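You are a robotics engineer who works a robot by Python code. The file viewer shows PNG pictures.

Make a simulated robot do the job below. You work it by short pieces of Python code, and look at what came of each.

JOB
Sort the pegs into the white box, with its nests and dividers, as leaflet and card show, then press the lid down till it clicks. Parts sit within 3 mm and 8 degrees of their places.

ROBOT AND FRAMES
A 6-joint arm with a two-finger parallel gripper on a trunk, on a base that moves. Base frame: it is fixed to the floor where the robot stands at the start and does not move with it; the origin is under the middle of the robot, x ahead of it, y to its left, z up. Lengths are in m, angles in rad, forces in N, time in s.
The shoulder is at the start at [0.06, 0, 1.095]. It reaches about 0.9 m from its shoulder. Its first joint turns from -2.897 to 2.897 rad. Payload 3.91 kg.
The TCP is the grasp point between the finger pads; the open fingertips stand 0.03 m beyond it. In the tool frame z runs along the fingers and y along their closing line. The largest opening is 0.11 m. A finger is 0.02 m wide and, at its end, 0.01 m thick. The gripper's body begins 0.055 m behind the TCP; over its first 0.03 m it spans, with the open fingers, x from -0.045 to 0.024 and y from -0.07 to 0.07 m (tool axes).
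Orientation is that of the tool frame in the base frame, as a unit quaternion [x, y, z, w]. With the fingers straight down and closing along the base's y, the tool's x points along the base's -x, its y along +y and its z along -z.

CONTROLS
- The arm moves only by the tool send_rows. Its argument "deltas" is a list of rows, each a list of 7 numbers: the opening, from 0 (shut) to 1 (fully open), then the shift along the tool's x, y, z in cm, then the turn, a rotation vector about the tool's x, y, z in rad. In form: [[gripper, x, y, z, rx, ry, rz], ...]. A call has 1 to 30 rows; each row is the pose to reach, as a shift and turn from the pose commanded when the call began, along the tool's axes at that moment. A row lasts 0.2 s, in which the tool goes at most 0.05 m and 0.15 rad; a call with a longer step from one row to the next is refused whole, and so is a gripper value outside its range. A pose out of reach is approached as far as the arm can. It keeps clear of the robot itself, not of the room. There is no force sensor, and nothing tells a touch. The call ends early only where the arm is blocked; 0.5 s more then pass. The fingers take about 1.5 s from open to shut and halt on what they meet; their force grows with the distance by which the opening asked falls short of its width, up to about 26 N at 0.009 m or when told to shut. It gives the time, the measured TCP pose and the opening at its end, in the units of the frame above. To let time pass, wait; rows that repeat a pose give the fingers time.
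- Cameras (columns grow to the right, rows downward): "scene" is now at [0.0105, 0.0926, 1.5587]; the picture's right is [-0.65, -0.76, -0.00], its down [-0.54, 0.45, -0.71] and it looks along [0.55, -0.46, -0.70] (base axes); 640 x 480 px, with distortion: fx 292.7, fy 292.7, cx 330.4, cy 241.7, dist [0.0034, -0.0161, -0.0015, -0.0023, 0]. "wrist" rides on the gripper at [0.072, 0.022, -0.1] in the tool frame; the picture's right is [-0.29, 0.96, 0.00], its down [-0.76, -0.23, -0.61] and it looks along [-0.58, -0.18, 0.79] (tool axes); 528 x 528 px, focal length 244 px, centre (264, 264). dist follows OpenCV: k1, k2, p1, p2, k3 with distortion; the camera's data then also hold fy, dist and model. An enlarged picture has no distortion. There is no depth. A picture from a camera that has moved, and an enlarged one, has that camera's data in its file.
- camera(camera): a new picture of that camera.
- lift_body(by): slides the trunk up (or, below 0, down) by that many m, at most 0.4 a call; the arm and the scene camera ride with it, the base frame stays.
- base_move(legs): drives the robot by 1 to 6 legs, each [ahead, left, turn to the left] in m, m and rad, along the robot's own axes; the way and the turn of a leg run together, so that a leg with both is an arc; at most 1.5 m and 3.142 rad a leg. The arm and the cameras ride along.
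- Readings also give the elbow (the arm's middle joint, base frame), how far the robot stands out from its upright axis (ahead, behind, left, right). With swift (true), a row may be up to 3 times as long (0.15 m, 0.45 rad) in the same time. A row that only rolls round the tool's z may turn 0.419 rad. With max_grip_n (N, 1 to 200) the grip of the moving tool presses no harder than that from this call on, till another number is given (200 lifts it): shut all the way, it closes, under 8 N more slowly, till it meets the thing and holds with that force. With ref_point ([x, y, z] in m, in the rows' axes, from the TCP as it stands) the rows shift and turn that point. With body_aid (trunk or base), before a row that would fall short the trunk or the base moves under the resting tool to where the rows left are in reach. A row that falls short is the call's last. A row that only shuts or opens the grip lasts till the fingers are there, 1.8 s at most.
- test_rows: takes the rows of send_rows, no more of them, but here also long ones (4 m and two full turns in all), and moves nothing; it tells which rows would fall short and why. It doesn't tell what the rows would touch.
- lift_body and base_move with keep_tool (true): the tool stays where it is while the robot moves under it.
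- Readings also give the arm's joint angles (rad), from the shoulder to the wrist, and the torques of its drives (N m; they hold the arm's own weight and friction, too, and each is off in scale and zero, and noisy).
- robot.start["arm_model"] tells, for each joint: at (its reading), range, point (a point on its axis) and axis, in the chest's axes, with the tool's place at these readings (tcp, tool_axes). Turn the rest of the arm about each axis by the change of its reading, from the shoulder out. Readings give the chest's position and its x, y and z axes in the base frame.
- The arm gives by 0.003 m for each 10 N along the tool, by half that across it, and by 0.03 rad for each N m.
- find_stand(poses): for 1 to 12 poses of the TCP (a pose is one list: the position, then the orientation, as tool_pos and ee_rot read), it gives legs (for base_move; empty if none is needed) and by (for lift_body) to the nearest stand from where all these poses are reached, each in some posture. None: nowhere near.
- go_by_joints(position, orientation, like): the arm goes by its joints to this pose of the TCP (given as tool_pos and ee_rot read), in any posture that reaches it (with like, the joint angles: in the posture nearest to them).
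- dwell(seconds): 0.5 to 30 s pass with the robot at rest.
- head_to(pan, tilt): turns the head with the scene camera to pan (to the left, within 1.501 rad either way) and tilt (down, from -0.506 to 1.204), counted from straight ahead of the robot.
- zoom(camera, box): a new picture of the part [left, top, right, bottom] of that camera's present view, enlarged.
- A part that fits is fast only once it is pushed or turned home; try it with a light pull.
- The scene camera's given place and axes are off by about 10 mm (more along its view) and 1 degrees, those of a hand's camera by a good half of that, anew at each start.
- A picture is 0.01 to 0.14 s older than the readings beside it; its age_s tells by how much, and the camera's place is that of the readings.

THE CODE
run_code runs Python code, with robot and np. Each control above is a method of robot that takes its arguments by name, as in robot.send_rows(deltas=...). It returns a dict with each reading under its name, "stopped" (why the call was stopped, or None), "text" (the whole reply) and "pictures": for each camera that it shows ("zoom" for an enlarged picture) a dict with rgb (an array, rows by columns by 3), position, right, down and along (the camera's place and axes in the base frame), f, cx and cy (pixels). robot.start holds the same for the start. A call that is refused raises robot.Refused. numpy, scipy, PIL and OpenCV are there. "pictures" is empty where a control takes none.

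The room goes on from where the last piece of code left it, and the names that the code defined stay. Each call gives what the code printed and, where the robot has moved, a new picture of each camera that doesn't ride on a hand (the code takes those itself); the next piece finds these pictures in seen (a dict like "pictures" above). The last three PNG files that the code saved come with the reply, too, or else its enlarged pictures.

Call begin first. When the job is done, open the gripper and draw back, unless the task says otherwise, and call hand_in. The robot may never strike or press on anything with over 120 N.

Request:
begin()

```text
The code runs in /workdir/runs/start0.
time: 0.0
tool_pos: [0.13, -0.401, 1.1342]
ee_rot: [0.0, 1.0, -0.001, 0.0]
opening: 0.1099
joint angles: [1.4, 0.325, 0.0, 1.489, 0.0, 1.328, -1.4]
joint torques: [-1.54, -10.47, 1.25, -5.9, -0.13, -0.16, -0.06]
elbow: [0.074, -0.0871, 1.4491]
trunk travel left (down, up): [-0.535, 0.055]
robot x, y, heading: [-0.0004, 0.0017, 0.006]
stands out: [0.296, 0.296, 0.296, 0.471]
chest position: [-0.0003, -0.0012, 1.0941]
chest axes: [[1.0, 0.0, 0.0001], [0.0, 1.0, 0.0004], [-0.0001, -0.0004, 1.0]]
head pan, tilt: [-0.702, 0.775]
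at 0 s; pictures: scene
```

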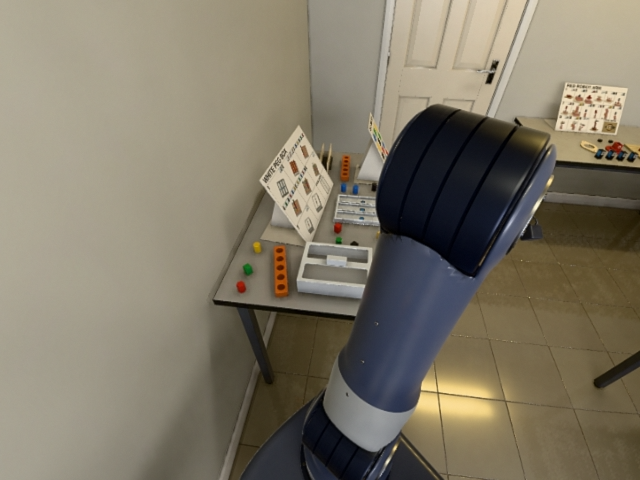

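```python
from PIL import Image
import json
def save(p,name):
    Image.fromarray(np.asarray(p['rgb']).astype(np.uint8)).save(name)
print({k:v for k,v in robot.start.items() if k not in('pictures','text')})
r=robot.camera(camera='wrist'); p=r['pictures']['wrist']; save(p,'w.png'); print({k:v for k,v in p.items() if k!='rgb'})
r=robot.zoom(camera='scene',box=[200,100,420,320]); p=r['pictures']['zoom']; save(p,'z.png'); print({k:v for k,v in p.items() if k!='rgb'}); print(p['rgb'].shape)
r=robot.zoom(camera='scene',box=[245,120,355,250]); p=r['pictures']['zoom']; save(p,'z2.png')
```

```text
{'stopped': None, 'time': 0.0, 'tool_pos': [0.13, -0.401, 1.1342], 'ee_rot': [0.0, 1.0, -0.001, 0.0], 'opening': 0.1099, 'joint angles': [1.4, 0.325, 0.0, 1.489, 0.0, 1.328, -1.4], 'joint torques': [-1.54, -10.47, 1.25, -5.9, -0.13, -0.16, -0.06], 'elbow': [0.074, -0.0871, 1.4491], 'trunk travel left (down, up)': [-0.535, 0.055], 'robot x, y, heading': [-0.0004, 0.0017, 0.006], 'stands out': [0.296, 0.296, 0.296, 0.471], 'chest position': [-0.0003, -0.0012, 1.0941], 'chest axes': [[1.0, 0.0, 0.0001], [0.0, 1.0, 0.0004], [-0.0001, -0.0004, 1.0]], 'head pan, tilt': [-0.702, 0.775], 'arm_model': {'at': [1.39975, 0.32376, 0.0, 1.48877, 0.0, 1.32889, -1.39906], 'range': [[-2.86234, 2.86234], [-1.46608, 2.05949], [0.0, 0.0], [0.03491, 2.6529], [-2.86234, 2.86234], [-2.00713, 2.00713], [-3.00197, 3.00197]], 'point': [[0.0601, 0.0003, -0.1655], [0.0602, 0.0004, 0.0002], [0.0661, -0.0338, 0.1037], [0.0751, -0.0856, 0.3548], [0.0916, -0.1814, 0.3], [0.1294, -0.4, 0.2453], [0.1294, -0.4, 0.1753]], 'axis': [[-0.0001, -0.0004, -1.0], [0.9854, 0.1703, -0.0002], [0.0, 0.0, 0.0], [0.9854, 0.1703, -0.0002], [0.1653, -0.9568, -0.2391], [0.9854, 0.1703, -0.0002], [-0.0002, -0.0004, -1.0]], 'slides': [False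, False, False, False, False, False, False], 'tcp': [0.1294, -0.4001, 0.0403], 'tool_axes': [[-1.0, 0.0006, 0.0002], [0.0006, 1.0, -0.0004], [-0.0002, -0.0004, -1.0]]}}
{'position': array([ 0.0568, -0.3798,  1.2353]), 'right': array([2.898e-01, 9.571e-01, 9.000e-04]), 'down': array([ 0.7593, -0.2305,  0.6085]), 'along': array([ 0.5826, -0.1757, -0.7935]), 'f': 244.0, 'cx': 264.0, 'cy': 264.0, 'age_s': 0.039}
{'position': array([0.0105, 0.0926, 1.5587]), 'right': array([-6.450e-01, -7.642e-01, -4.000e-04]), 'down': array([-0.535 ,  0.4519, -0.7138]), 'along': array([ 0.5457, -0.4602, -0.7003]), 'f': 638.3, 'cx': 363.7, 'cy': 308.7, 'age_s': 0.038}
(480, 640, 3)
at 0 s; pictures: w.png, z.png, z2.png
```

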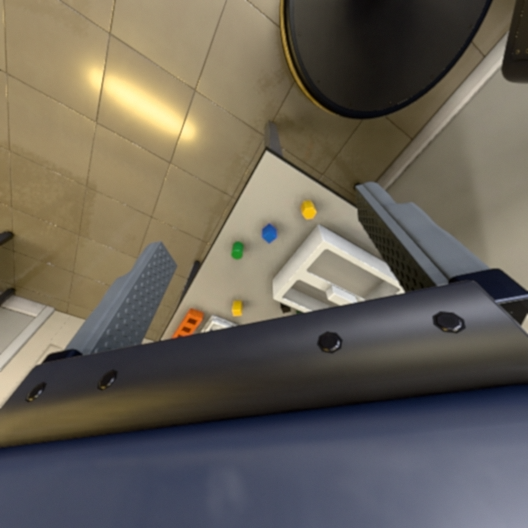

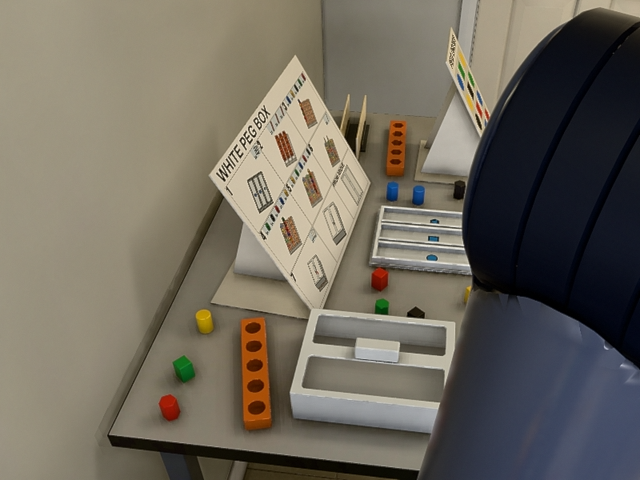

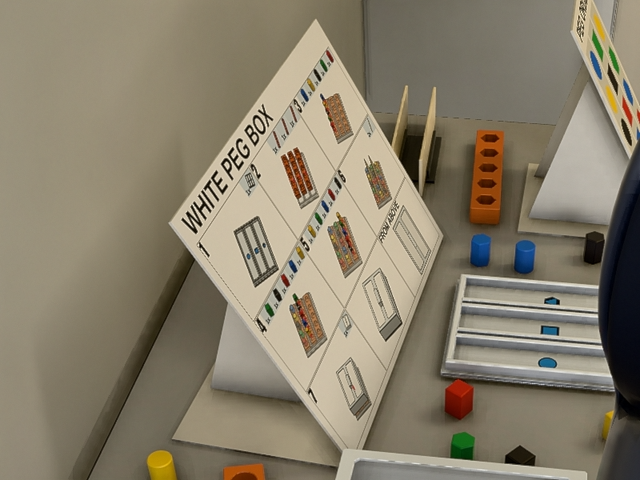

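```python
import cv2
from scipy.spatial.transform import Rotation as Rot
np.set_printoptions(precision=4,suppress=True,linewidth=150)
def ray(p,u,v):
    fx=p['f']; fy=p.get('fy',fx)
    x=(u-p['cx'])/fx; y=(v-p['cy'])/fy
    if p.get('dist') is not None:
        K=np.array([[fx,0,p['cx']],[0,fy,p['cy']],[0,0,1]])
        q=cv2.undistortPoints(np.array([[[u,v]]],float),K,np.array(p['dist'],float))[0,0]; x,y=q
    d=np.array(p['along'])+x*np.array(p['right'])+y*np.array(p['down'])
    return np.array(p['position']),d/np.linalg.norm(d)
def onz(p,u,v,z):
    o,d=ray(p,u,v); return o+d*(z-o[2])/d[2]
def proj(p,X):
    X=np.atleast_2d(X)-np.array(p['position'])
    z=X@np.array(p['along']); x=X@np.array(p['right'])/z; y=X@np.array(p['down'])/z
    if p.get('dist') is not None:
        k1,k2,p1,p2,k3=p['dist']; r2=x*x+y*y; s=1+k1*r2+k2*r2**2+k3*r2**3
        x,y=x*s+2*p1*x*y+p2*(r2+2*x*x), y*s+p1*(r2+2*y*y)+2*p2*x*y
    return np.c_[p['cx']+p['f']*x,p['cy']+p.get('fy',p['f'])*y]
def tri(obs):
    A=np.zeros((3,3));b=np.zeros(3)
    for p,u,v in obs:
        o,d=ray(p,u,v); M=np.eye(3)-np.outer(d,d); A+=M; b+=M@o
    X=np.linalg.solve(A,b)
    return X,[np.round(proj(p,X)[0]-[u,v],1) for p,u,v in obs]
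S0=robot.start['pictures']['scene']; print({k:v for k,v in S0.items() if k!='rgb'})
W0=robot.camera(camera='wrist')['pictures']['wrist']
for z in (0.7,0.75,0.8,0.85):
    print(z,onz(S0,213,301,z),onz(S0,355,317,z),onz(S0,312,150,z),onz(W0,266,150,z),onz(W0,165,335,z))
print(onz(S0,268,383,0),onz(W0,272,125,0))
```

```text
{'position': array([0.0105, 0.0926, 1.5587]), 'right': array([-0.645 , -0.7642, -0.0004]), 'down': array([-0.535 ,  0.4519, -0.7138]), 'along': array([ 0.5457, -0.4602, -0.7003]), 'f': 292.7, 'cx': 330.4, 'cy': 241.7, 'fy': 292.7, 'dist': array([ 0.0034, -0.0161, -0.0015, -0.0023,  0.    ]), 'model': 'radial', 'age_s': 0.038}
0.7 [0.7173 0.0287 0.7   ] [ 0.3538 -0.3038  0.7   ] [ 1.3665 -0.9041  0.7   ] [ 0.1711 -0.4097  0.7   ] [ 0.6521 -0.9275  0.7   ]
0.75 [0.6762 0.0324 0.75  ] [ 0.3338 -0.2807  0.75  ] [ 1.2875 -0.846   0.75  ] [ 0.1605 -0.4069  0.75  ] [ 0.5965 -0.8764  0.75  ]
0.8 [0.635  0.0362 0.8   ] [ 0.3138 -0.2576  0.8   ] [ 1.2085 -0.788   0.8   ] [ 0.1498 -0.4041  0.8   ] [ 0.5409 -0.8252  0.8   ]
0.85 [0.5939 0.0399 0.85  ] [ 0.2938 -0.2346  0.85  ] [ 1.1296 -0.73    0.85  ] [ 0.1391 -0.4013  0.85  ] [ 0.4853 -0.774   0.85  ]
[ 0.643  -0.0254  0.    ] [ 0.2297 -0.3939  0.    ]
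at 0 s; pictures: none, as the robot has not moved
```

```python
r=robot.head_to(pan=-1.5,tilt=0.75); print(r['text']); P1=robot.camera(camera='scene')['pictures']['scene']; save(P1,'a.png')
r=robot.head_to(pan=0.3,tilt=0.75); P2=robot.camera(camera='scene')['pictures']['scene']; save(P2,'b.png')
r=robot.head_to(pan=-1.5,tilt=0.4); 
```

```text
time: 1.5
tool_pos: [0.13, -0.401, 1.1342]
ee_rot: [0.0, 1.0, -0.001, 0.0]
opening: 0.1099
joint angles: [1.4, 0.325, 0.0, 1.489, 0.0, 1.328, -1.4]
joint torques: [-1.63, -10.4, 0.98, -5.83, -0.09, -0.12, -0.05]
elbow: [0.074, -0.0871, 1.4491]
trunk travel left (down, up): [-0.535, 0.055]
robot x, y, heading: [-0.0004, 0.0017, 0.006]
stands out: [0.296, 0.296, 0.296, 0.471]
chest position: [-0.0003, -0.0012, 1.0941]
chest axes: [[1.0, 0.0, 0.0002], [0.0, 1.0, 0.0004], [-0.0002, -0.0004, 1.0]]
head pan, tilt: [-1.497, 0.749]
at 6 s; pictures: scene, a.png, b.png
```

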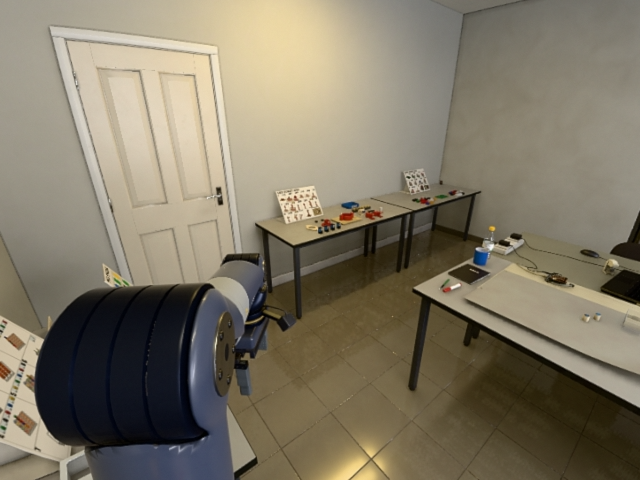

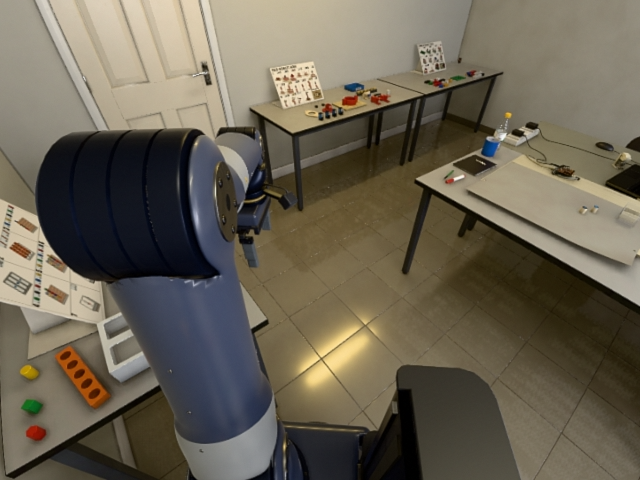

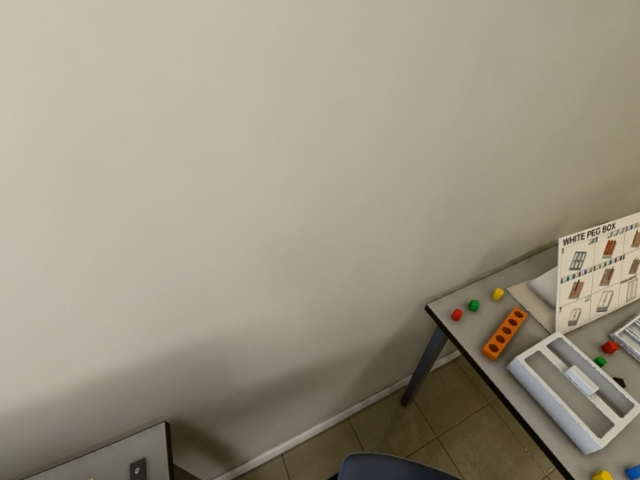

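```python
print({k:v for k,v in P1.items() if k!='rgb'})
X,e=tri([(P1,268,321),(W0,266,150)]); print('corner',X,e)
X,e=tri([(P1,35,432),(S0,241,287),(P2,457,315)]); print('red',X,e)
X,e=tri([(P1,7,474),(S0,213,301),(P2,425,306)]); print('corner',X,e)
print('other table leg',onz(P1,405,272,0), 'corner',onz(P1,416,180,0.75),onz(P1,640,295,0.75))
print('far tables',onz(P1,300,209,0),onz(P1,272,180,0))
```

```text
{'position': array([-0.0533,  0.0585,  1.5612]), 'right': array([-0.9973, -0.074 , -0.0002]), 'down': array([-0.0503,  0.6795, -0.7319]), 'along': array([ 0.0543, -0.7299, -0.6814]), 'f': 292.7, 'cx': 330.4, 'cy': 241.7, 'fy': 292.7, 'dist': array([ 0.0034, -0.0161, -0.0015, -0.0023,  0.    ]), 'model': 'radial', 'age_s': 0.04}
corner [ 0.159  -0.4034  0.7946] [array([2.7, 0.1]), array([1.9, 4.7])]
red [ 0.687  -0.0715  0.7233] [array([1.5, 5.1]), array([0.9, 0.2]), array([ 2.9, -2.9])]
corner [0.7196 0.0259 0.6921] [array([1.7, 6.5]), array([1.1, 0.4]), array([ 3.5, -3.2])]
other table leg [-0.4771 -1.3396 -0.    ] corner [-0.4029 -1.3182  0.75  ] [-1.0829 -0.6166  0.75  ]
far tables [ 0.3719 -2.019   0.    ] [ 0.7261 -2.4814  0.    ]
at 6 s; pictures: none, as the robot has not moved
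```

```python
r=robot.base_move(legs=[[-0.46,-0.42,0],[0,0,0.74]]); print(r['text'])
r=robot.head_to(pan=-0.6,tilt=0.75)
```

```text
time: 11.3
tool_pos: [-0.0981, -0.6335, 1.1341]
ee_rot: [-0.358, 0.934, 0.0, 0.0]
opening: 0.1099
joint angles: [1.398, 0.325, 0.0, 1.489, 0.0, 1.328, -1.398]
joint torques: [-1.02, -10.55, 0.94, -5.92, 0.0, -0.17, -0.14]
elbow: [-0.3483, -0.4348, 1.4516]
trunk travel left (down, up): [-0.535, 0.055]
robot x, y, heading: [-0.4613, -0.4234, 0.732]
stands out: [0.296, 0.296, 0.296, 0.471]
chest position: [-0.4607, -0.4224, 1.0952]
chest axes: [[0.7431, 0.6692, 0.0001], [-0.6692, 0.7431, 0.0004], [0.0001, -0.0004, 1.0]]
head pan, tilt: [-1.499, 0.398]
at 13 s; pictures: scene
```

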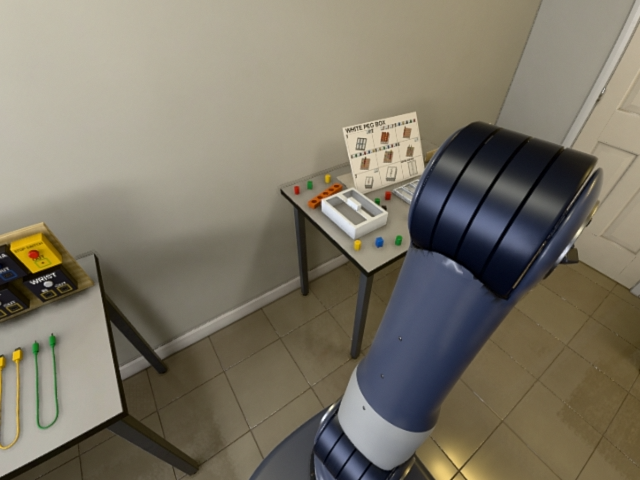

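```python
P3=seen['scene']
X,e=tri([(P3,368,274),(W0,266,150),(P1,268,321)]); print('corner',X,e)
X,e=tri([(P3,297,190),(S0,241,287),(P2,457,315)]); print('red',X,e)
r=robot.base_move(legs=[[0,-0.92,0]]); print(r['text'])
r=robot.head_to(pan=0,tilt=0.8)
```

```text
corner [ 0.1548 -0.3932  0.8025] [array([ 4.1, -1. ]), array([7.2, 1.5]), array([2.9, 1.8])]
red [ 0.6028 -0.0407  0.8198] [array([ 0.8, -0.7]), array([-1.6,  3.5]), array([ 2.3, -0.7])]
time: 17.6
tool_pos: [0.5317, -1.3236, 1.1353]
ee_rot: [-0.36, 0.933, 0.001, -0.001]
opening: 0.1099
joint angles: [1.4, 0.325, 0.0, 1.489, 0.0, 1.33, -1.4]
joint torques: [-1.6, -10.95, 0.9, -5.98, -0.11, -0.12, -0.05]
elbow: [0.2768, -1.1292, 1.4505]
trunk travel left (down, up): [-0.535, 0.055]
robot x, y, heading: [0.1593, -1.1106, 0.737]
stands out: [0.296, 0.296, 0.296, 0.472]
chest position: [0.1649, -1.1137, 1.0953]
chest axes: [[0.7397, 0.6729, 0.0001], [-0.6729, 0.7397, 0.0013], [0.0008, -0.0011, 1.0]]
head pan, tilt: [-0.602, 0.75]
at 19 s; pictures: scene
```

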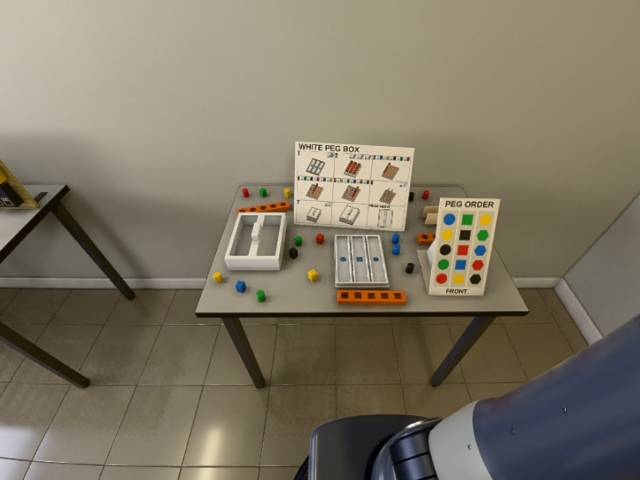

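```python
P4=seen['scene']
def zoom(box,name,cam='scene'):
    p=robot.zoom(camera=cam,box=box)['pictures']['zoom']; save(p,name); return p
Z1=zoom([285,135,425,240],'z1.png'); Z2=zoom([395,190,535,300],'z2.png'); Z3=zoom([190,170,410,330],'z3.png')
```

```text
at 19 s; pictures: z1.png, z2.png, z3.png
```

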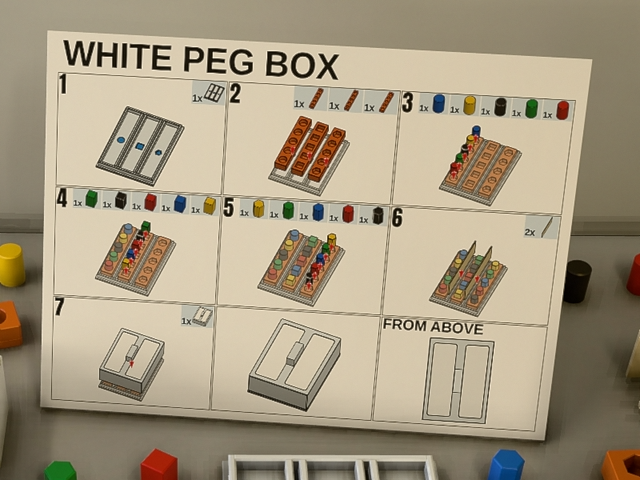

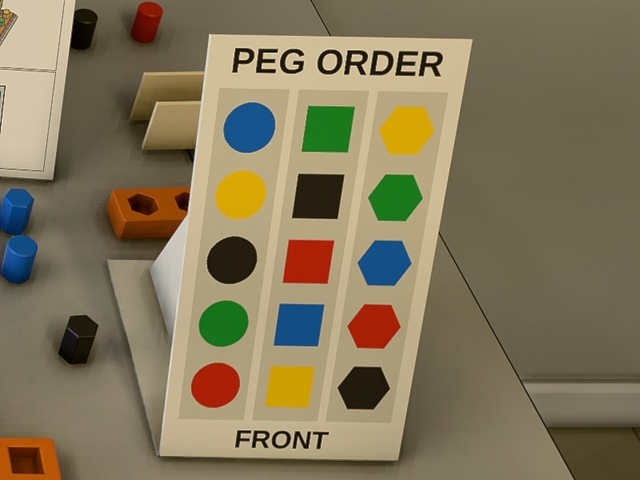

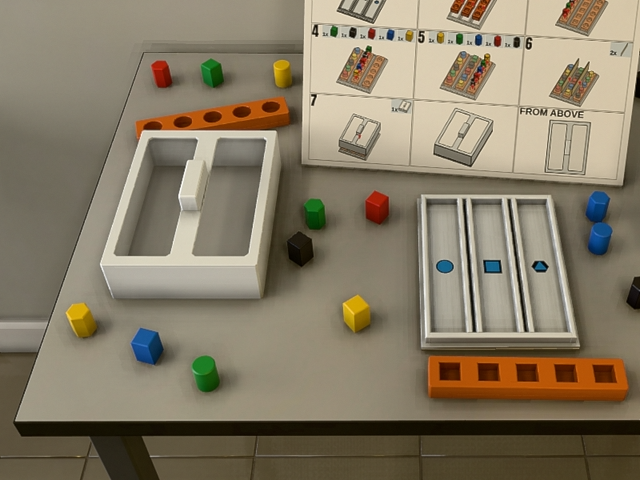

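```python
Z1=zoom([292,145,372,205],'z1.png'); Z2=zoom([345,148,425,208],'z2.png'); Z3=zoom([292,180,412,240],'z3.png')
```

```text
at 19 s; pictures: z1.png, z2.png, z3.png
```

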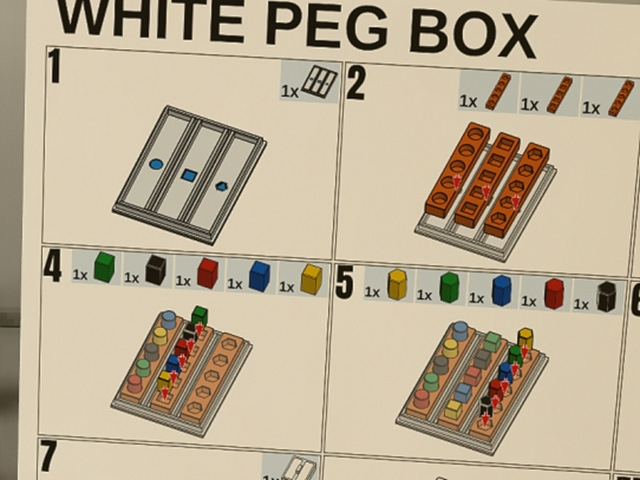

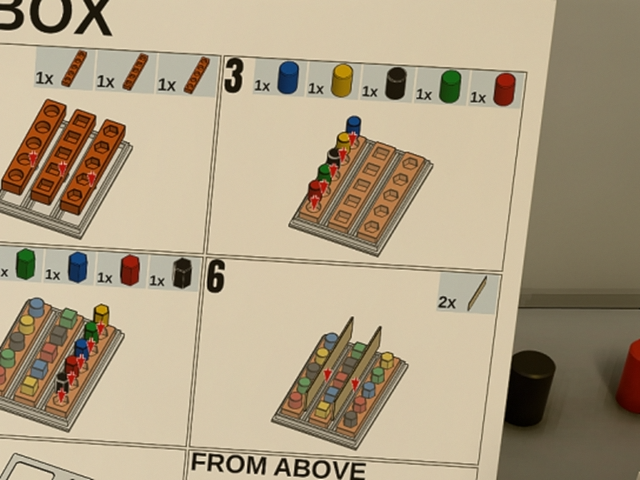

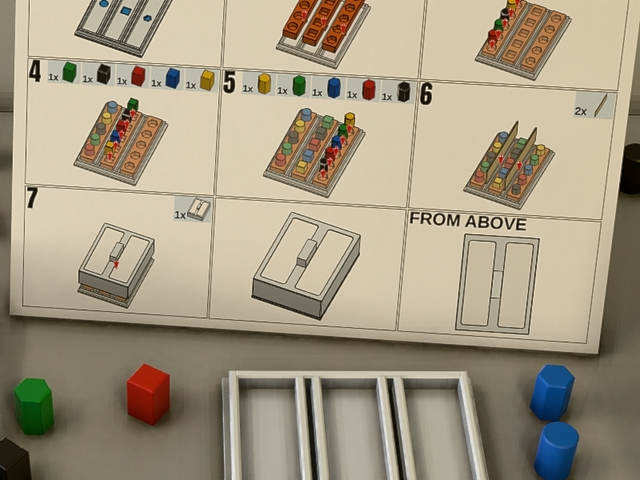

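```python
X,e=tri([(P4,195,313),(P3,368,274),(P1,268,321)]); print('corner',X,e)
X,e=tri([(P4,245,193),(P3,297,190),(S0,241,287),(P2,457,315)]); print('red',X,e)
X,e=tri([(P4,218,278),(P3,358,245),(W0,309,210)]); print('yellow',X,e)
X,e=tri([(P4,296,142),(P3,342,127),(S0,260,181),(P2,559,238)]); print('leaflet top left',X,e)
X,e=tri([(P4,415,148),(P3,416,111),(S0,299,126)]); print('leaflet top right',X,e)
for uv in [(195,313),(529,311),(463,186),(238,184)]:
    print(onz(P4,*uv,0.8))
```

```text
corner [ 0.1541 -0.3876  0.8047] [array([ 0.7, -1.8]), array([ 2.5, -1.5]), array([2.7, 3.1])]
red [ 0.5947 -0.0404  0.8237] [array([ 1.2, -1.9]), array([ 0.3, -0.4]), array([-0.7,  4.4]), array([2.6, 0.9])]
yellow [ 0.2624 -0.347   0.8247] [array([ 0.4, -0.5]), array([2.7, 0.4]), array([ 5.3, -2.2])]
leaflet top left [ 0.7314 -0.228   1.0616] [array([ 0.1, -1.7]), array([0.7, 0.8]), array([-2.2,  2.7]), array([ 3.8, -0.2])]
leaflet top right [ 0.9824 -0.5618  1.0599] [array([ 0. , -1.9]), array([0.9, 0.2]), array([-0.1,  1.5])]
[ 0.15   -0.3875  0.8   ]
[ 0.8112 -1.1105  0.8   ]
[ 1.2795 -0.6897  0.8   ]
[0.619  0.0605 0.8   ]
at 19 s; pictures: none, as the robot has not moved
```

```python
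TH=0.7395; O=np.array([0.152,-0.3875,0]); RT=Rot.from_euler('z',TH)
def toT(X): return RT.inv().apply(np.asarray(X)-O)
def toB(X): return RT.apply(np.asarray(X,float))+O
rough={'red_?':(245,193),'green_sq':(263,192),'yel_rd':(287,193),'yel_hex':(218,278),'blue_sq':(241,287),'green_rd':(261,296),'green_hex':(298,241),'black_sq':(293,253),'red_sq':(320,239),'yel_sq':(313,275),'blue_hex':(395,238),'blue_rd':(396,250),'black_hex':(410,268),'black_rd':(411,197),'red_rd':(425,195),
'tray':(361,260),'nest_sq':(372,296),'nest_rd':(263,207),'nest_hex_left':(418,237),'div':(430,213),'lid':(256,232)}
for k,uv in rough.items(): print(k,toT(onz(P4,*uv,0.818)))
for uv in [(428,294),(484,296)]: print('card foot',toT(onz(P4,*uv,0.805)))
for uv in [(294,224),(405,232)]: print('leaf foot',toT(onz(P4,*uv,0.805)))
print('leaf top',toT([0.7314,-0.228,1.0616]),toT([0.9824,-0.5618,1.0599]))
print(toT([0.1649,-1.1137,1.0953]))
r=robot.head_to(pan=0,tilt=1.2)
```

```text
red_? [ 0.5557 -0.0367  0.818 ]
green_sq [ 0.5627 -0.1108  0.818 ]
yel_rd [ 0.5555 -0.2124  0.818 ]
yel_hex [ 0.1119 -0.0406  0.818 ]
blue_sq [ 0.0774 -0.1197  0.818 ]
green_rd [ 0.0446 -0.186   0.818 ]
green_hex [ 0.2738 -0.2791  0.818 ]
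black_sq [ 0.2169 -0.2664  0.818 ]
red_sq [ 0.2835 -0.3565  0.818 ]
yel_sq [ 0.1228 -0.3378  0.818 ]
blue_hex [ 0.2875 -0.624   0.818 ]
blue_rd [ 0.2294 -0.6184  0.818 ]
black_hex [ 0.1499 -0.6512  0.818 ]
black_rd [ 0.5267 -0.728   0.818 ]
red_rd [ 0.5401 -0.7892  0.818 ]
tray [ 0.1848 -0.4948  0.818 ]
nest_sq [ 0.0432 -0.517   0.818 ]
nest_rd [ 0.4631 -0.1264  0.818 ]
nest_hex_left [ 0.2922 -0.7073  0.818 ]
div [ 0.4244 -0.7823  0.818 ]
lid [ 0.3199 -0.1234  0.818 ]
card foot [ 0.0582 -0.6913  0.805 ]
card foot [ 0.0499 -0.8607  0.805 ]
leaf foot [ 0.377  -0.2553  0.805 ]
leaf foot [ 0.3317 -0.6702  0.805 ]
leaf top [ 0.5356 -0.2726  1.0616] [ 0.496  -0.6884  1.0599]
[-0.4799 -0.5452  1.0953]
at 20 s; pictures: scene
```

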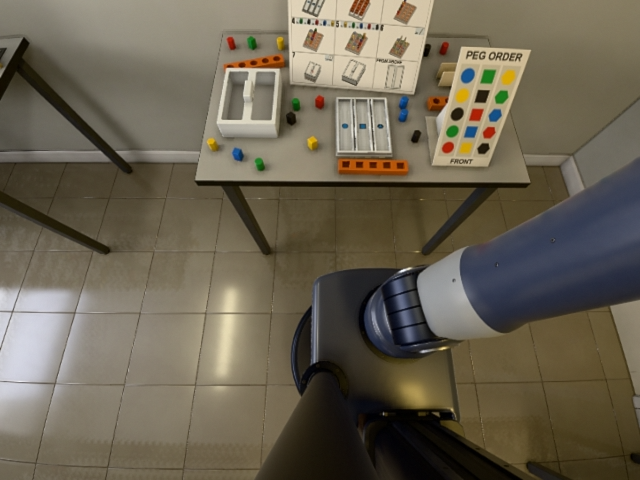

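```python
print('platform',[toT(onz(seen['scene'],370,268,z)) for z in (0.8,0.85,0.9)])
R0=Rot.from_quat([0,1,0,0])
def ori(yaw=0,tilt=0):
    # yaw about vertical (deg, table frame); tilt about tool y (deg)
    return RT*Rot.from_euler('z',yaw,degrees=True)*R0*Rot.from_euler('y',tilt,degrees=True)
class St: pass
st=St(); st.g=1.0
def upd(r,reset=False):
    st.r=r; st.p=np.array(r['tool_pos']); st.R=Rot.from_quat(r['ee_rot']); st.open=r['opening']; st.q=np.array(r['joint angles'])
    if reset: st.cp=st.p.copy(); st.cR=st.R
    return r
def show():
    e=(RT.inv()*st.R*R0.inv()).as_euler('ZYX',degrees=True)
    print('T',toT(st.p),'ypr',np.round(e,2),'cmd-meas mm',np.round(RT.inv().apply(st.cp-st.p)*1000,1),'open',st.open,'q',st.q,'stop',st.r['stopped'])
def rows_to(P,R,g=None,step=0.04,astep=0.12,hold=0):
    g=st.g if g is None else g
    d=st.cR.inv().apply(P-st.cp); rv=(st.cR.inv()*R).as_rotvec()
    n=max(1,int(np.ceil(max(np.linalg.norm(d)/step,np.linalg.norm(rv)/astep))))
    rows=[[g,*(d*100*(i+1)/n),*(rv*(i+1)/n)] for i in range(n)]
    return [[float(x) for x in r] for r in rows+[rows[-1]]*hold]
def goB(P,R=None,g=None,step=0.04,astep=0.12,hold=0,**kw):
    R=st.cR if R is None else R
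    if g is not None: st.g=g
    while True:
        rows=rows_to(P,R,None,step,astep,hold); part=rows[:30]
        r=upd(robot.send_rows(deltas=part,**kw))
        l=np.array(part[-1]); st.cp=st.cp+st.cR.apply(l[1:4]/100); st.cR=st.cR*Rot.from_rotvec(l[4:])
        if r['stopped']:
            print('STOPPED',r['text']); upd(r,True); raise RuntimeError('stopped: '+str(r['stopped']))
        if len(rows)<=30: return r
def go(PT,R=None,**kw): return goB(toB(PT),R,**kw)
def cT(): return toT(st.cp)
def rel(dx=0,dy=0,dz=0,**kw): return go(cT()+[dx,dy,dz],**kw)
r=upd(robot.head_to(pan=0,tilt=0.9),True); show()
P=toB([-0.08,-0.545,1.2]); 
r=robot.go_by_joints(position=P.tolist(),orientation=ori().as_quat().tolist(),like=[0,0.3,0,1.4,0,1.4,0]); upd(r); st.cp=P; st.cR=ori(); show(); print(r['text'])
W=robot.camera(camera='wrist')['pictures']['wrist']; save(W,'w.png')
```

```text
platform [array([-0.2683, -0.4934,  0.8   ]), array([-0.2828, -0.4864,  0.85  ]), array([-0.2973, -0.4793,  0.9   ])]
T [-0.3513 -0.945   1.1362] ypr [-0.17  0.07  0.15] cmd-meas mm [0. 0. 0.] open 0.1099 q [ 1.4    0.325  0.     1.489  0.     1.328 -1.398] stop None
T [-0.0799 -0.546   1.2008] ypr [-0.17  0.07  0.15] cmd-meas mm [-0.1  1.  -0.8] open 0.1099 q [ 0.007  0.101  0.     1.543  0.     1.496 -0.005] stop None
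time: 25.4
tool_pos: [0.4609, -0.8447, 1.2008]
ee_rot: [-0.36, 0.933, 0.001, -0.001]
opening: 0.1099
joint angles: [0.007, 0.101, 0.0, 1.543, 0.0, 1.496, -0.005]
joint torques: [-1.64, -6.75, 0.85, -6.1, -0.06, -0.11, -0.1]
elbow: [0.2149, -1.0669, 1.4593]
trunk travel left (down, up): [-0.535, 0.055]
robot x, y, heading: [0.1589, -1.1103, 0.737]
stands out: [0.445, 0.296, 0.296, 0.296]
chest position: [0.1631, -1.1117, 1.0948]
chest axes: [[0.7397, 0.6729, -0.0002], [-0.6729, 0.7397, -0.0004], [-0.0001, 0.0005, 1.0]]
head pan, tilt: [0.0, 0.902]
at 25 s; pictures: scene, w.png
```

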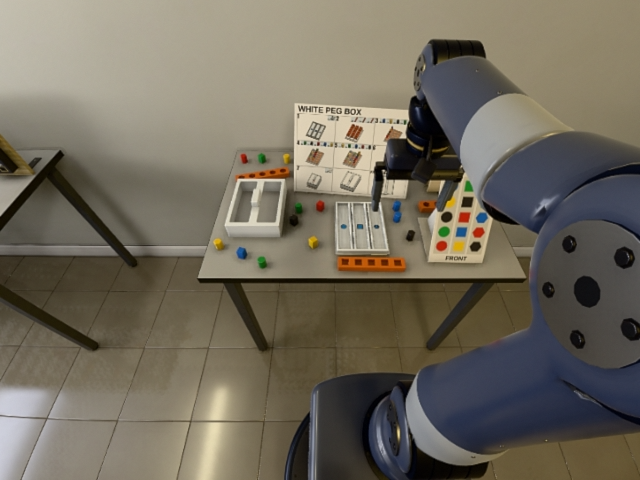

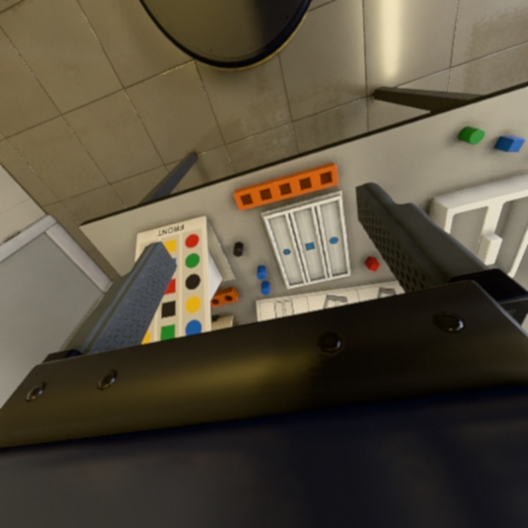

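```python
r=upd(robot.base_move(legs=[[0.21,0.06,0.002]]),True); show(); print(r['text'], toT(r['chest position']))
def wr(name=None):
    p=robot.camera(camera='wrist')['pictures']['wrist']
    if name: save(p,name)
    return p
W=wr('w.png')
robot.head_to(pan=0,tilt=1.0)
```

```text
T [ 0.1317 -0.484   1.2003] ypr [-0.02  0.    0.  ] cmd-meas mm [0. 0. 0.] open 0.1099 q [ 0.005  0.103  0.     1.543  0.     1.496 -0.003] stop None
time: 27.4
tool_pos: [0.5755, -0.6563, 1.2003]
ee_rot: [-0.361, 0.932, 0.0, 0.0]
opening: 0.1099
joint angles: [0.005, 0.103, 0.0, 1.543, 0.0, 1.496, -0.003]
joint torques: [-1.7, -6.6, 0.91, -6.48, -0.04, -0.18, -0.06]
elbow: [0.3283, -0.8823, 1.4612]
trunk travel left (down, up): [-0.535, 0.055]
robot x, y, heading: [0.2799, -0.9272, 0.742]
stands out: [0.446, 0.296, 0.296, 0.296]
chest position: [0.279, -0.9249, 1.0953]
chest axes: [[0.7386, 0.6741, -0.0004], [-0.6741, 0.7386, -0.0005], [0.0, 0.0006, 1.0]]
head pan, tilt: [0.0, 0.902] [-0.2683 -0.4826  1.0953]
at 28 s; pictures: scene, w.png
```

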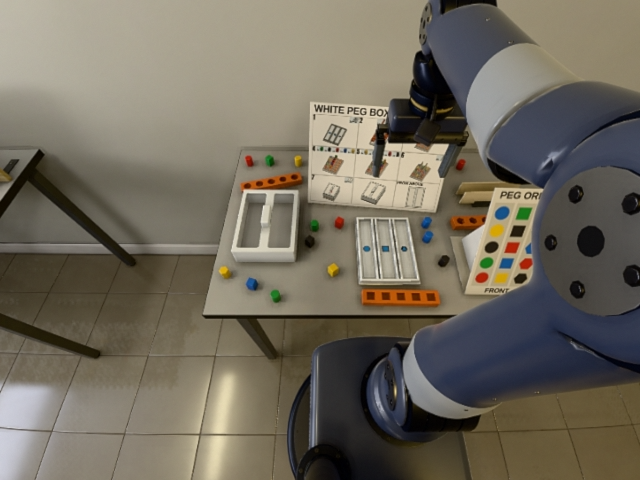

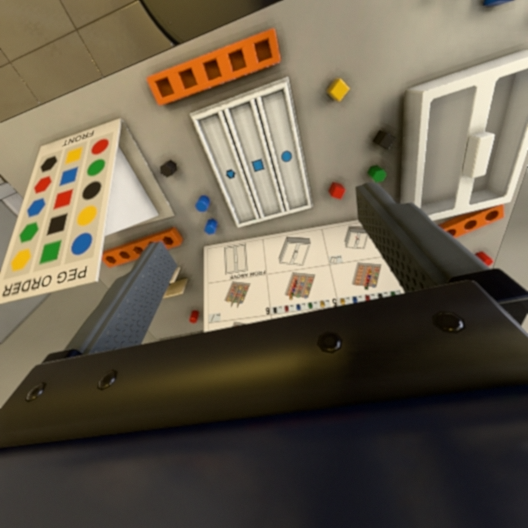

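```python
go([0.16,-0.49,0.98],ori()); show()
W=wr('w.png')
def wz(X,half,name=None,W=None):
    # zoom wrist round table point X
    W=W or wr()
    u,v=proj(W,toB(X))[0]
    u=np.clip(u,half*4/3,528-half*4/3); v=np.clip(v,half,528-half)
    p=robot.zoom(camera='wrist',box=[int(u-half),int(v-half),int(u+half),int(v+half)])['pictures']['zoom']
    if name: save(p,name)
    return p
Z=wz([0.185,-0.495,0.81],130,'z1.png',W); print({k:v for k,v in Z.items() if k!='rgb'},Z['rgb'].shape)
Z=wz([0.185,-0.495,0.81],50,'z2.png',W); print({k:v for k,v in Z.items() if k!='rgb'})
print({k:v for k,v in W.items() if k!='rgb'}, st.R.inv().apply(W['position']-st.p))
```

```text
T [ 0.1592 -0.4891  0.9792] ypr [-0.02  0.    0.  ] cmd-meas mm [ 0.8 -0.9  0.8] open 0.1099 q [ 0.017  0.473  0.     1.833  0.     0.836 -0.017] stop None
{'position': array([ 0.5317, -0.675 ,  1.0801]), 'right': array([-0.4302,  0.9027, -0.0004]), 'down': array([0.7165, 0.3417, 0.6081]), 'along': array([ 0.5491,  0.2613, -0.7939]), 'f': 495.4, 'cx': 259.9, 'cy': 414.3, 'age_s': 0.043} (528, 528, 3)
{'position': array([ 0.5317, -0.675 ,  1.0801]), 'right': array([-0.4302,  0.9027, -0.0004]), 'down': array([0.7165, 0.3417, 0.6081]), 'along': array([ 0.5491,  0.2613, -0.7939]), 'f': 1288.1, 'cx': 253.4, 'cy': 654.7, 'age_s': 0.043}
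{'position': array([ 0.5317, -0.675 ,  1.0801]), 'right': array([-0.4302,  0.9027, -0.0004]), 'down': array([0.7165, 0.3417, 0.6081]), 'along': array([ 0.5491,  0.2613, -0.7939]), 'f': 244.0, 'cx': 264.0, 'cy': 264.0, 'age_s': 0.043} [ 0.0724  0.0208 -0.1009]
at 31 s; pictures: scene, w.png, z1.png, z2.png
```

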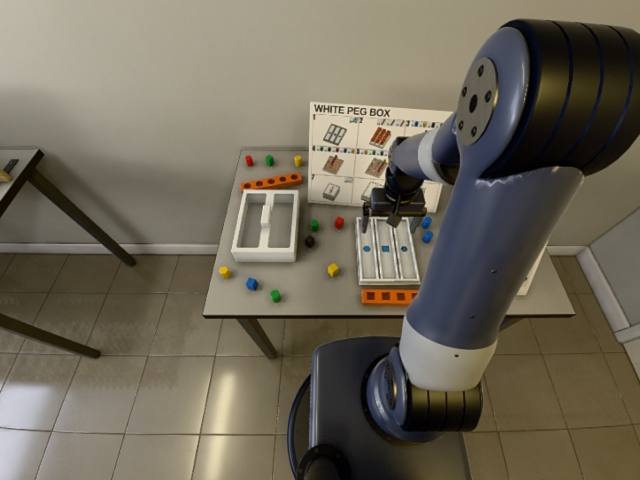

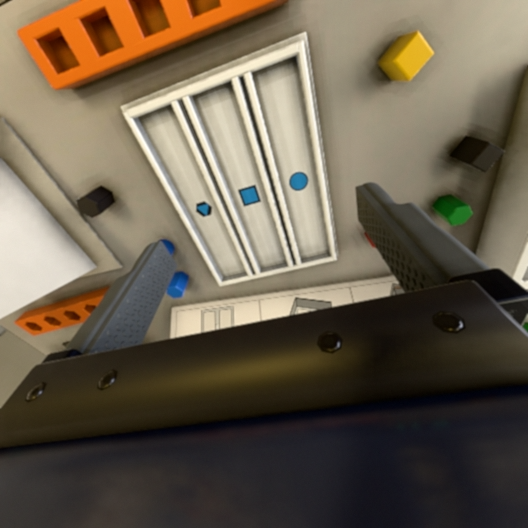

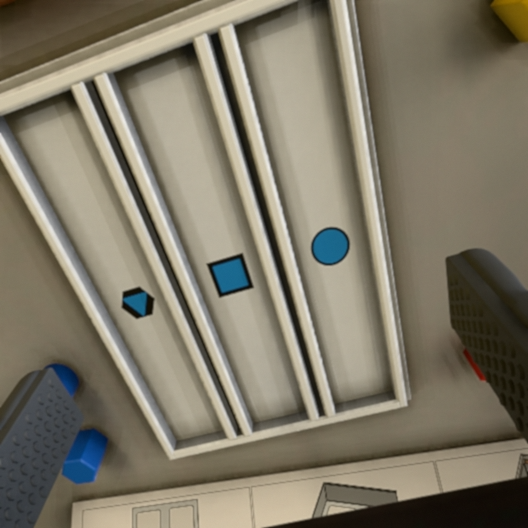

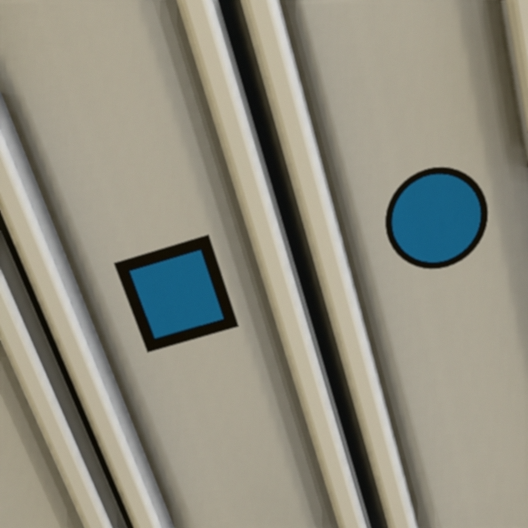

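```python
from scipy import ndimage as ndi
marks0=np.array([toT(onz(W,u,v,0.805)) for u,v in [(299,181),(250,195),(204,209)]]); print(marks0)
CAL=[]
def grab():
    W=wr(); rec={'W':W,'cp':st.cp.copy(),'cR':st.cR,'p':st.p.copy(),'R':st.R,'q':st.q.copy(),'Z':[]}
    uv=proj(W,toB(marks0)); c=(uv.min(0)+uv.max(0))/2; h=max(50,(uv.max(0)-uv.min(0)).max()/2+30)
    c=np.clip(c,h,528-h)
    rec['Z']=robot.zoom(camera='wrist',box=[int(c[0]-h),int(c[1]-h),int(c[0]+h),int(c[1]+h)])['pictures']['zoom']
    CAL.append(rec); return rec
poses=[([0.16,-0.49,0.98],0,0),([0.185,-0.495,0.90],0,0),([0.22,-0.49,0.93],0,0),([0.2,-0.43,0.95],0,0),([0.2,-0.54,0.95],0,0),([0.185,-0.49,0.95],40,0),([0.185,-0.49,0.92],85,0),([0.185,-0.46,1.0],85,0),([0.19,-0.46,0.98],130,0),([0.185,-0.49,1.05],0,0),([0.185,-0.49,0.95],-40,0),([0.185,-0.49,0.92],-85,0),([0.185,-0.51,1.0],-85,0),([0.19,-0.5,0.98],-130,0),([0.185,-0.49,0.95],0,15),([0.185,-0.49,0.97],0,-15)]
for P,y,t in poses:
    if abs(y-(RT.inv()*st.cR*R0.inv()).as_euler('ZYX',degrees=True)[0])>170: go(P,ori(0,0))
    go(P,ori(y,t),hold=1); rec=grab()
    Wp=rec['W']; Rc=Rot.from_matrix(np.c_[Wp['right'],Wp['down'],Wp['along']])
    print(y,t,'cam-cmd',st.cR.inv().apply(Wp['position']-st.cp),'cam-meas',st.R.inv().apply(Wp['position']-st.p),(st.cR.inv()*Rc).as_rotvec(),(st.R.inv()*Rc).as_rotvec())
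go([0.16,-0.49,1.0],ori())
def mosaic(ims,name,n=4,s=264):
    ims=[cv2.resize(np.asarray(i).astype(np.uint8),(s,s),interpolation=cv2.INTER_AREA) for i in ims]
    while len(ims)%n: ims.append(np.zeros_like(ims[0]))
    Image.fromarray(np.vstack([np.hstack(ims[i:i+n]) for i in range(0,len(ims),n)])).save(name)
mosaic([c['Z']['rgb'] for c in CAL],'m.png')
```

```text
[[ 0.1871 -0.4577  0.805 ]
 [ 0.1865 -0.5158  0.805 ]
 [ 0.187  -0.5748  0.805 ]]
0 0 cam-cmd [ 0.0732  0.0217 -0.1002] cam-meas [ 0.0725  0.0207 -0.1009] [-0.4497 -0.6072  1.79  ] [-0.4498 -0.6071  1.7896]
0 0 cam-cmd [ 0.0709  0.0225 -0.1001] cam-meas [ 0.0722  0.0204 -0.1006] [-0.4469 -0.6055  1.7918] [-0.4504 -0.606   1.7908]
0 0 cam-cmd [ 0.0728  0.0219 -0.0992] cam-meas [ 0.0722  0.022  -0.0986] [-0.4489 -0.6041  1.7904] [-0.4517 -0.6053  1.7919]
0 0 cam-cmd [ 0.0723  0.0222 -0.0998] cam-meas [ 0.0719  0.0217 -0.0996] [-0.4497 -0.6087  1.7894] [-0.4498 -0.6085  1.789 ]
0 0 cam-cmd [ 0.0729  0.0212 -0.101 ] cam-meas [ 0.072   0.0215 -0.1011] [-0.4502 -0.6057  1.7884] [-0.4479 -0.6073  1.7892]
40 0 cam-cmd [ 0.0718  0.0219 -0.1009] cam-meas [ 0.0731  0.0219 -0.0994] [-0.448  -0.6018  1.7859] [-0.4529 -0.609   1.7888]
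85 0 cam-cmd [ 0.0699  0.0222 -0.1006] cam-meas [ 0.0708  0.0216 -0.101 ] [-0.4525 -0.6019  1.7892] [-0.451  -0.6072  1.7903]
85 0 cam-cmd [ 0.0715  0.0225 -0.1009] cam-meas [ 0.072   0.0234 -0.1006] [-0.4497 -0.6022  1.7885] [-0.4492 -0.6045  1.788 ]
130 0 cam-cmd [ 0.0714  0.0205 -0.1005] cam-meas [ 0.0715  0.0192 -0.0987] [-0.4511 -0.6074  1.7919] [-0.4517 -0.6064  1.7891]
0 0 cam-cmd [ 0.0732  0.0217 -0.0994] cam-meas [ 0.0727  0.0214 -0.0995] [-0.4515 -0.6116  1.7898] [-0.4529 -0.6075  1.7881]
-40 0 cam-cmd [ 0.0717  0.0213 -0.099 ] cam-meas [ 0.0713  0.0207 -0.0999] [-0.4498 -0.6143  1.7918] [-0.4498 -0.6069  1.7907]
-85 0 cam-cmd [ 0.0716  0.0205 -0.1005] cam-meas [ 0.0721  0.0211 -0.1012] [-0.4493 -0.6077  1.7923] [-0.4516 -0.6095  1.7884]
-85 0 cam-cmd [ 0.0721  0.0199 -0.1008] cam-meas [ 0.073   0.0209 -0.0991] [-0.4462 -0.6053  1.7911] [-0.4481 -0.6077  1.7891]
-130 0 cam-cmd [ 0.0717  0.0216 -0.1   ] cam-meas [ 0.0726  0.0223 -0.1001] [-0.4536 -0.609   1.7858] [-0.453  -0.6071  1.7875]
0 15 cam-cmd [ 0.0722  0.0211 -0.0997] cam-meas [ 0.0706  0.0218 -0.0994] [-0.4459 -0.6074  1.7931] [-0.4483 -0.6064  1.7905]
0 -15 cam-cmd [ 0.0728  0.0216 -0.1015] cam-meas [ 0.0713  0.0212 -0.1005] [-0.4534 -0.6059  1.7945] [-0.4529 -0.6041  1.7899]
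at 60 s; pictures: scene, m.png
```

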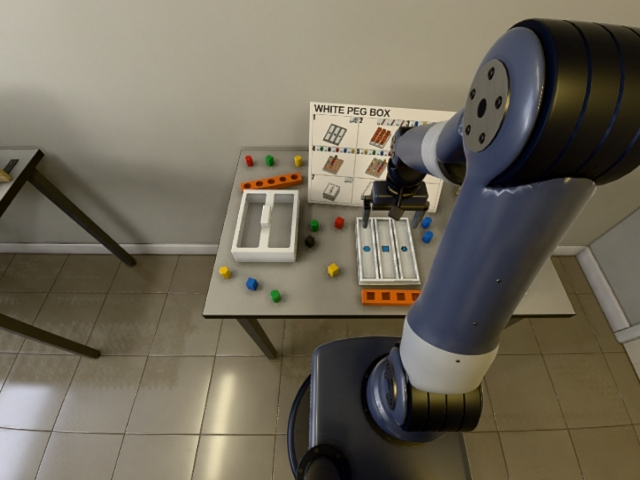

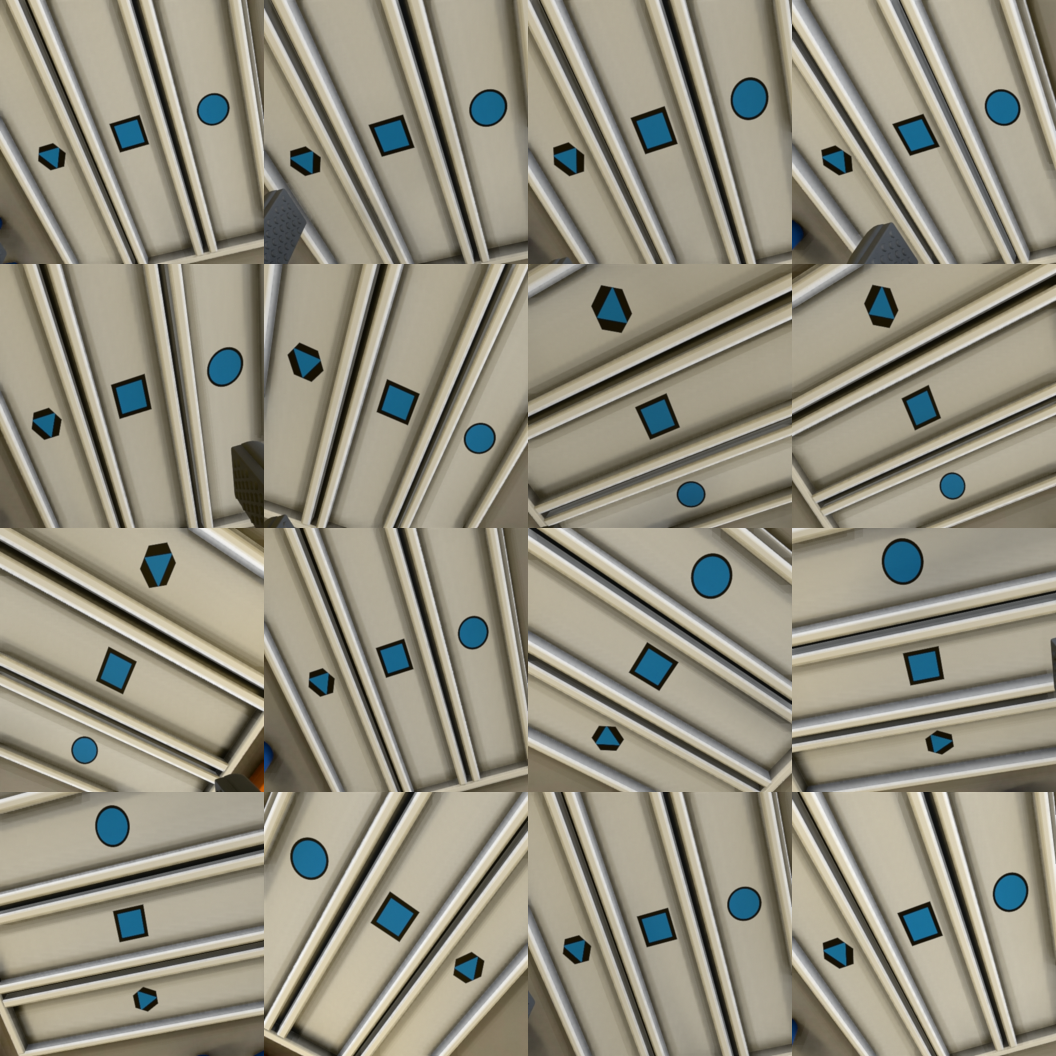

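```python
from scipy.optimize import least_squares
def camR(p): return Rot.from_matrix(np.c_[p['right'],p['down'],p['along']])
def bluecent(Z,guess):
    hsv=cv2.cvtColor(Z['rgb'].astype(np.uint8),cv2.COLOR_RGB2HSV)
    m=(hsv[...,0]>92)&(hsv[...,0]<108)&(hsv[...,1]>130)&(hsv[...,2]>70)
    lab,n=ndi.label(m); out=[]
    cs=[]
    for i in range(1,n+1):
        v,u=np.nonzero(lab==i)
        if len(u)<150: continue
        d=np.array(Z['along'])+((u-Z['cx'])/Z['f'])[:,None]*Z['right']+((v-Z['cy'])/Z['f'])[:,None]*Z['down']
        t=(0.81-Z['position'][2])/d[:,2]; X=Z['position']+d*t[:,None]; w=np.abs(t)**3
        cs.append((X*w[:,None]).sum(0)/w.sum())
    cs=np.array(cs)
    for g in guess:
        k=np.argmin(np.linalg.norm(cs-toB(g),axis=1)); out.append(proj(Z,cs[k])[0])
    return np.array(out)
for c in CAL:
    c['uv']=bluecent(c['Z'],marks0); Z=c['Z']; c['n']=(c['uv']-[Z['cx'],Z['cy']])/Z['f']
MR=Rot.from_rotvec(np.mean([(c['R'].inv()*camR(c['W'])).as_rotvec() for c in CAL],0)); MP=np.array([0.072,0.022,-0.1]); print(MR.as_matrix())
def toolpose(c,mode):
    if mode=='cam':
        R=camR(c['W'])*MR.inv(); return c['W']['position']-R.apply(MP),R
    if mode=='cmd': return c['cp'],c['cR']
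    if mode=='meas': return c['p'],c['R']
    if mode=='mix':
        a,b,d=[toolpose(c,m) for m in('cam','cmd','meas')]
        return (a[0]+b[0]+d[0])/3, Rot.concatenate([a[1],d[1]]).mean()
    if mode=='mix2':
        a,b,d=[toolpose(c,m) for m in('cam','cmd','meas')]
        return b[0], Rot.concatenate([a[1],d[1]]).mean()
def res(x,mode,usef=False):
    out=[]; X=x[6:15].reshape(3,3)
    for c in CAL:
        p,R=toolpose(c,mode); cp=p+R.apply(MP+x[:3]); cR=R*MR*Rot.from_rotvec(x[3:6])
        Y=cR.inv().apply(X-cp); out.append(((Y[:,:2]*(1+(x[15] if usef else 0))-c['n']*Y[:,2:])).ravel()*1000)
    return np.concatenate(out)
for mode in ('cam','cmd','meas','mix','mix2'):
  for usef in (False,True):
    s=least_squares(res,np.r_[np.zeros(6),toB(marks0).ravel(),0],args=(mode,usef))
    print(mode,'rms mm',np.sqrt(np.mean(s.fun**2)).round(3),s.x[:6],s.x[15].round(4),toT(s.x[6:15].reshape(3,3)).ravel())
```

```text
[[-0.2899 -0.7594 -0.5824]
 [ 0.9571 -0.2302 -0.1762]
 [-0.0003 -0.6085  0.7936]]
cam rms mm 0.522 [-0.0046  0.0034  0.0081 -0.0079 -0.0009 -0.0025] 0.0 [ 0.1897 -0.456   0.8098  0.1898 -0.5119  0.8097  0.1895 -0.5677  0.8098]
cam rms mm 0.521 [-0.0048  0.0033  0.0087 -0.0088 -0.0006 -0.0026] -0.003 [ 0.1897 -0.456   0.8097  0.1898 -0.5119  0.8096  0.1895 -0.5677  0.8099]
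cmd rms mm 0.465 [-0.0067  0.0045  0.0094 -0.0037 -0.0099 -0.0035] 0.0 [ 0.191  -0.4562  0.8078  0.1909 -0.5121  0.8081  0.1903 -0.5679  0.8085]
cmd rms mm 0.465 [-0.0067  0.0045  0.0095 -0.004  -0.0098 -0.0035] -0.0009 [ 0.191  -0.4562  0.8078  0.1909 -0.5121  0.808   0.1903 -0.5679  0.8085]
meas rms mm 0.553 [-0.0062  0.0024  0.0085 -0.0021 -0.0038  0.0025] 0.0 [ 0.1902 -0.4562  0.8087  0.1899 -0.5122  0.8086  0.1893 -0.5681  0.8085]
meas rms mm 0.535 [-0.007   0.0018  0.0118 -0.0079 -0.0022  0.0022] -0.0181 [ 0.1902 -0.4562  0.8085  0.19   -0.5122  0.8084  0.1893 -0.5679  0.8089]
mix rms mm 0.272 [-0.0061  0.0031  0.0083 -0.0035 -0.0036 -0.0016] 0.0 [ 0.1902 -0.4562  0.8092  0.1902 -0.512   0.8092  0.1897 -0.5679  0.8093]
mix rms mm 0.268 [-0.0064  0.0029  0.0094 -0.0054 -0.0031 -0.0017] -0.006 [ 0.1902 -0.4562  0.8092  0.1902 -0.512   0.8092  0.1897 -0.5678  0.8095]
mix2 rms mm 0.434 [-0.0074  0.0035  0.0083 -0.0004 -0.0062 -0.005 ] 0.0 [ 0.1908 -0.4564  0.8093  0.1908 -0.5121  0.8095  0.1904 -0.5678  0.8097]
mix2 rms mm 0.433 [-0.0076  0.0034  0.0092 -0.002  -0.0057 -0.0051] -0.0049 [ 0.1908 -0.4564  0.8092  0.1908 -0.5121  0.8094  0.1904 -0.5678  0.8098]
at 60 s; pictures: none, as the robot has not moved
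```

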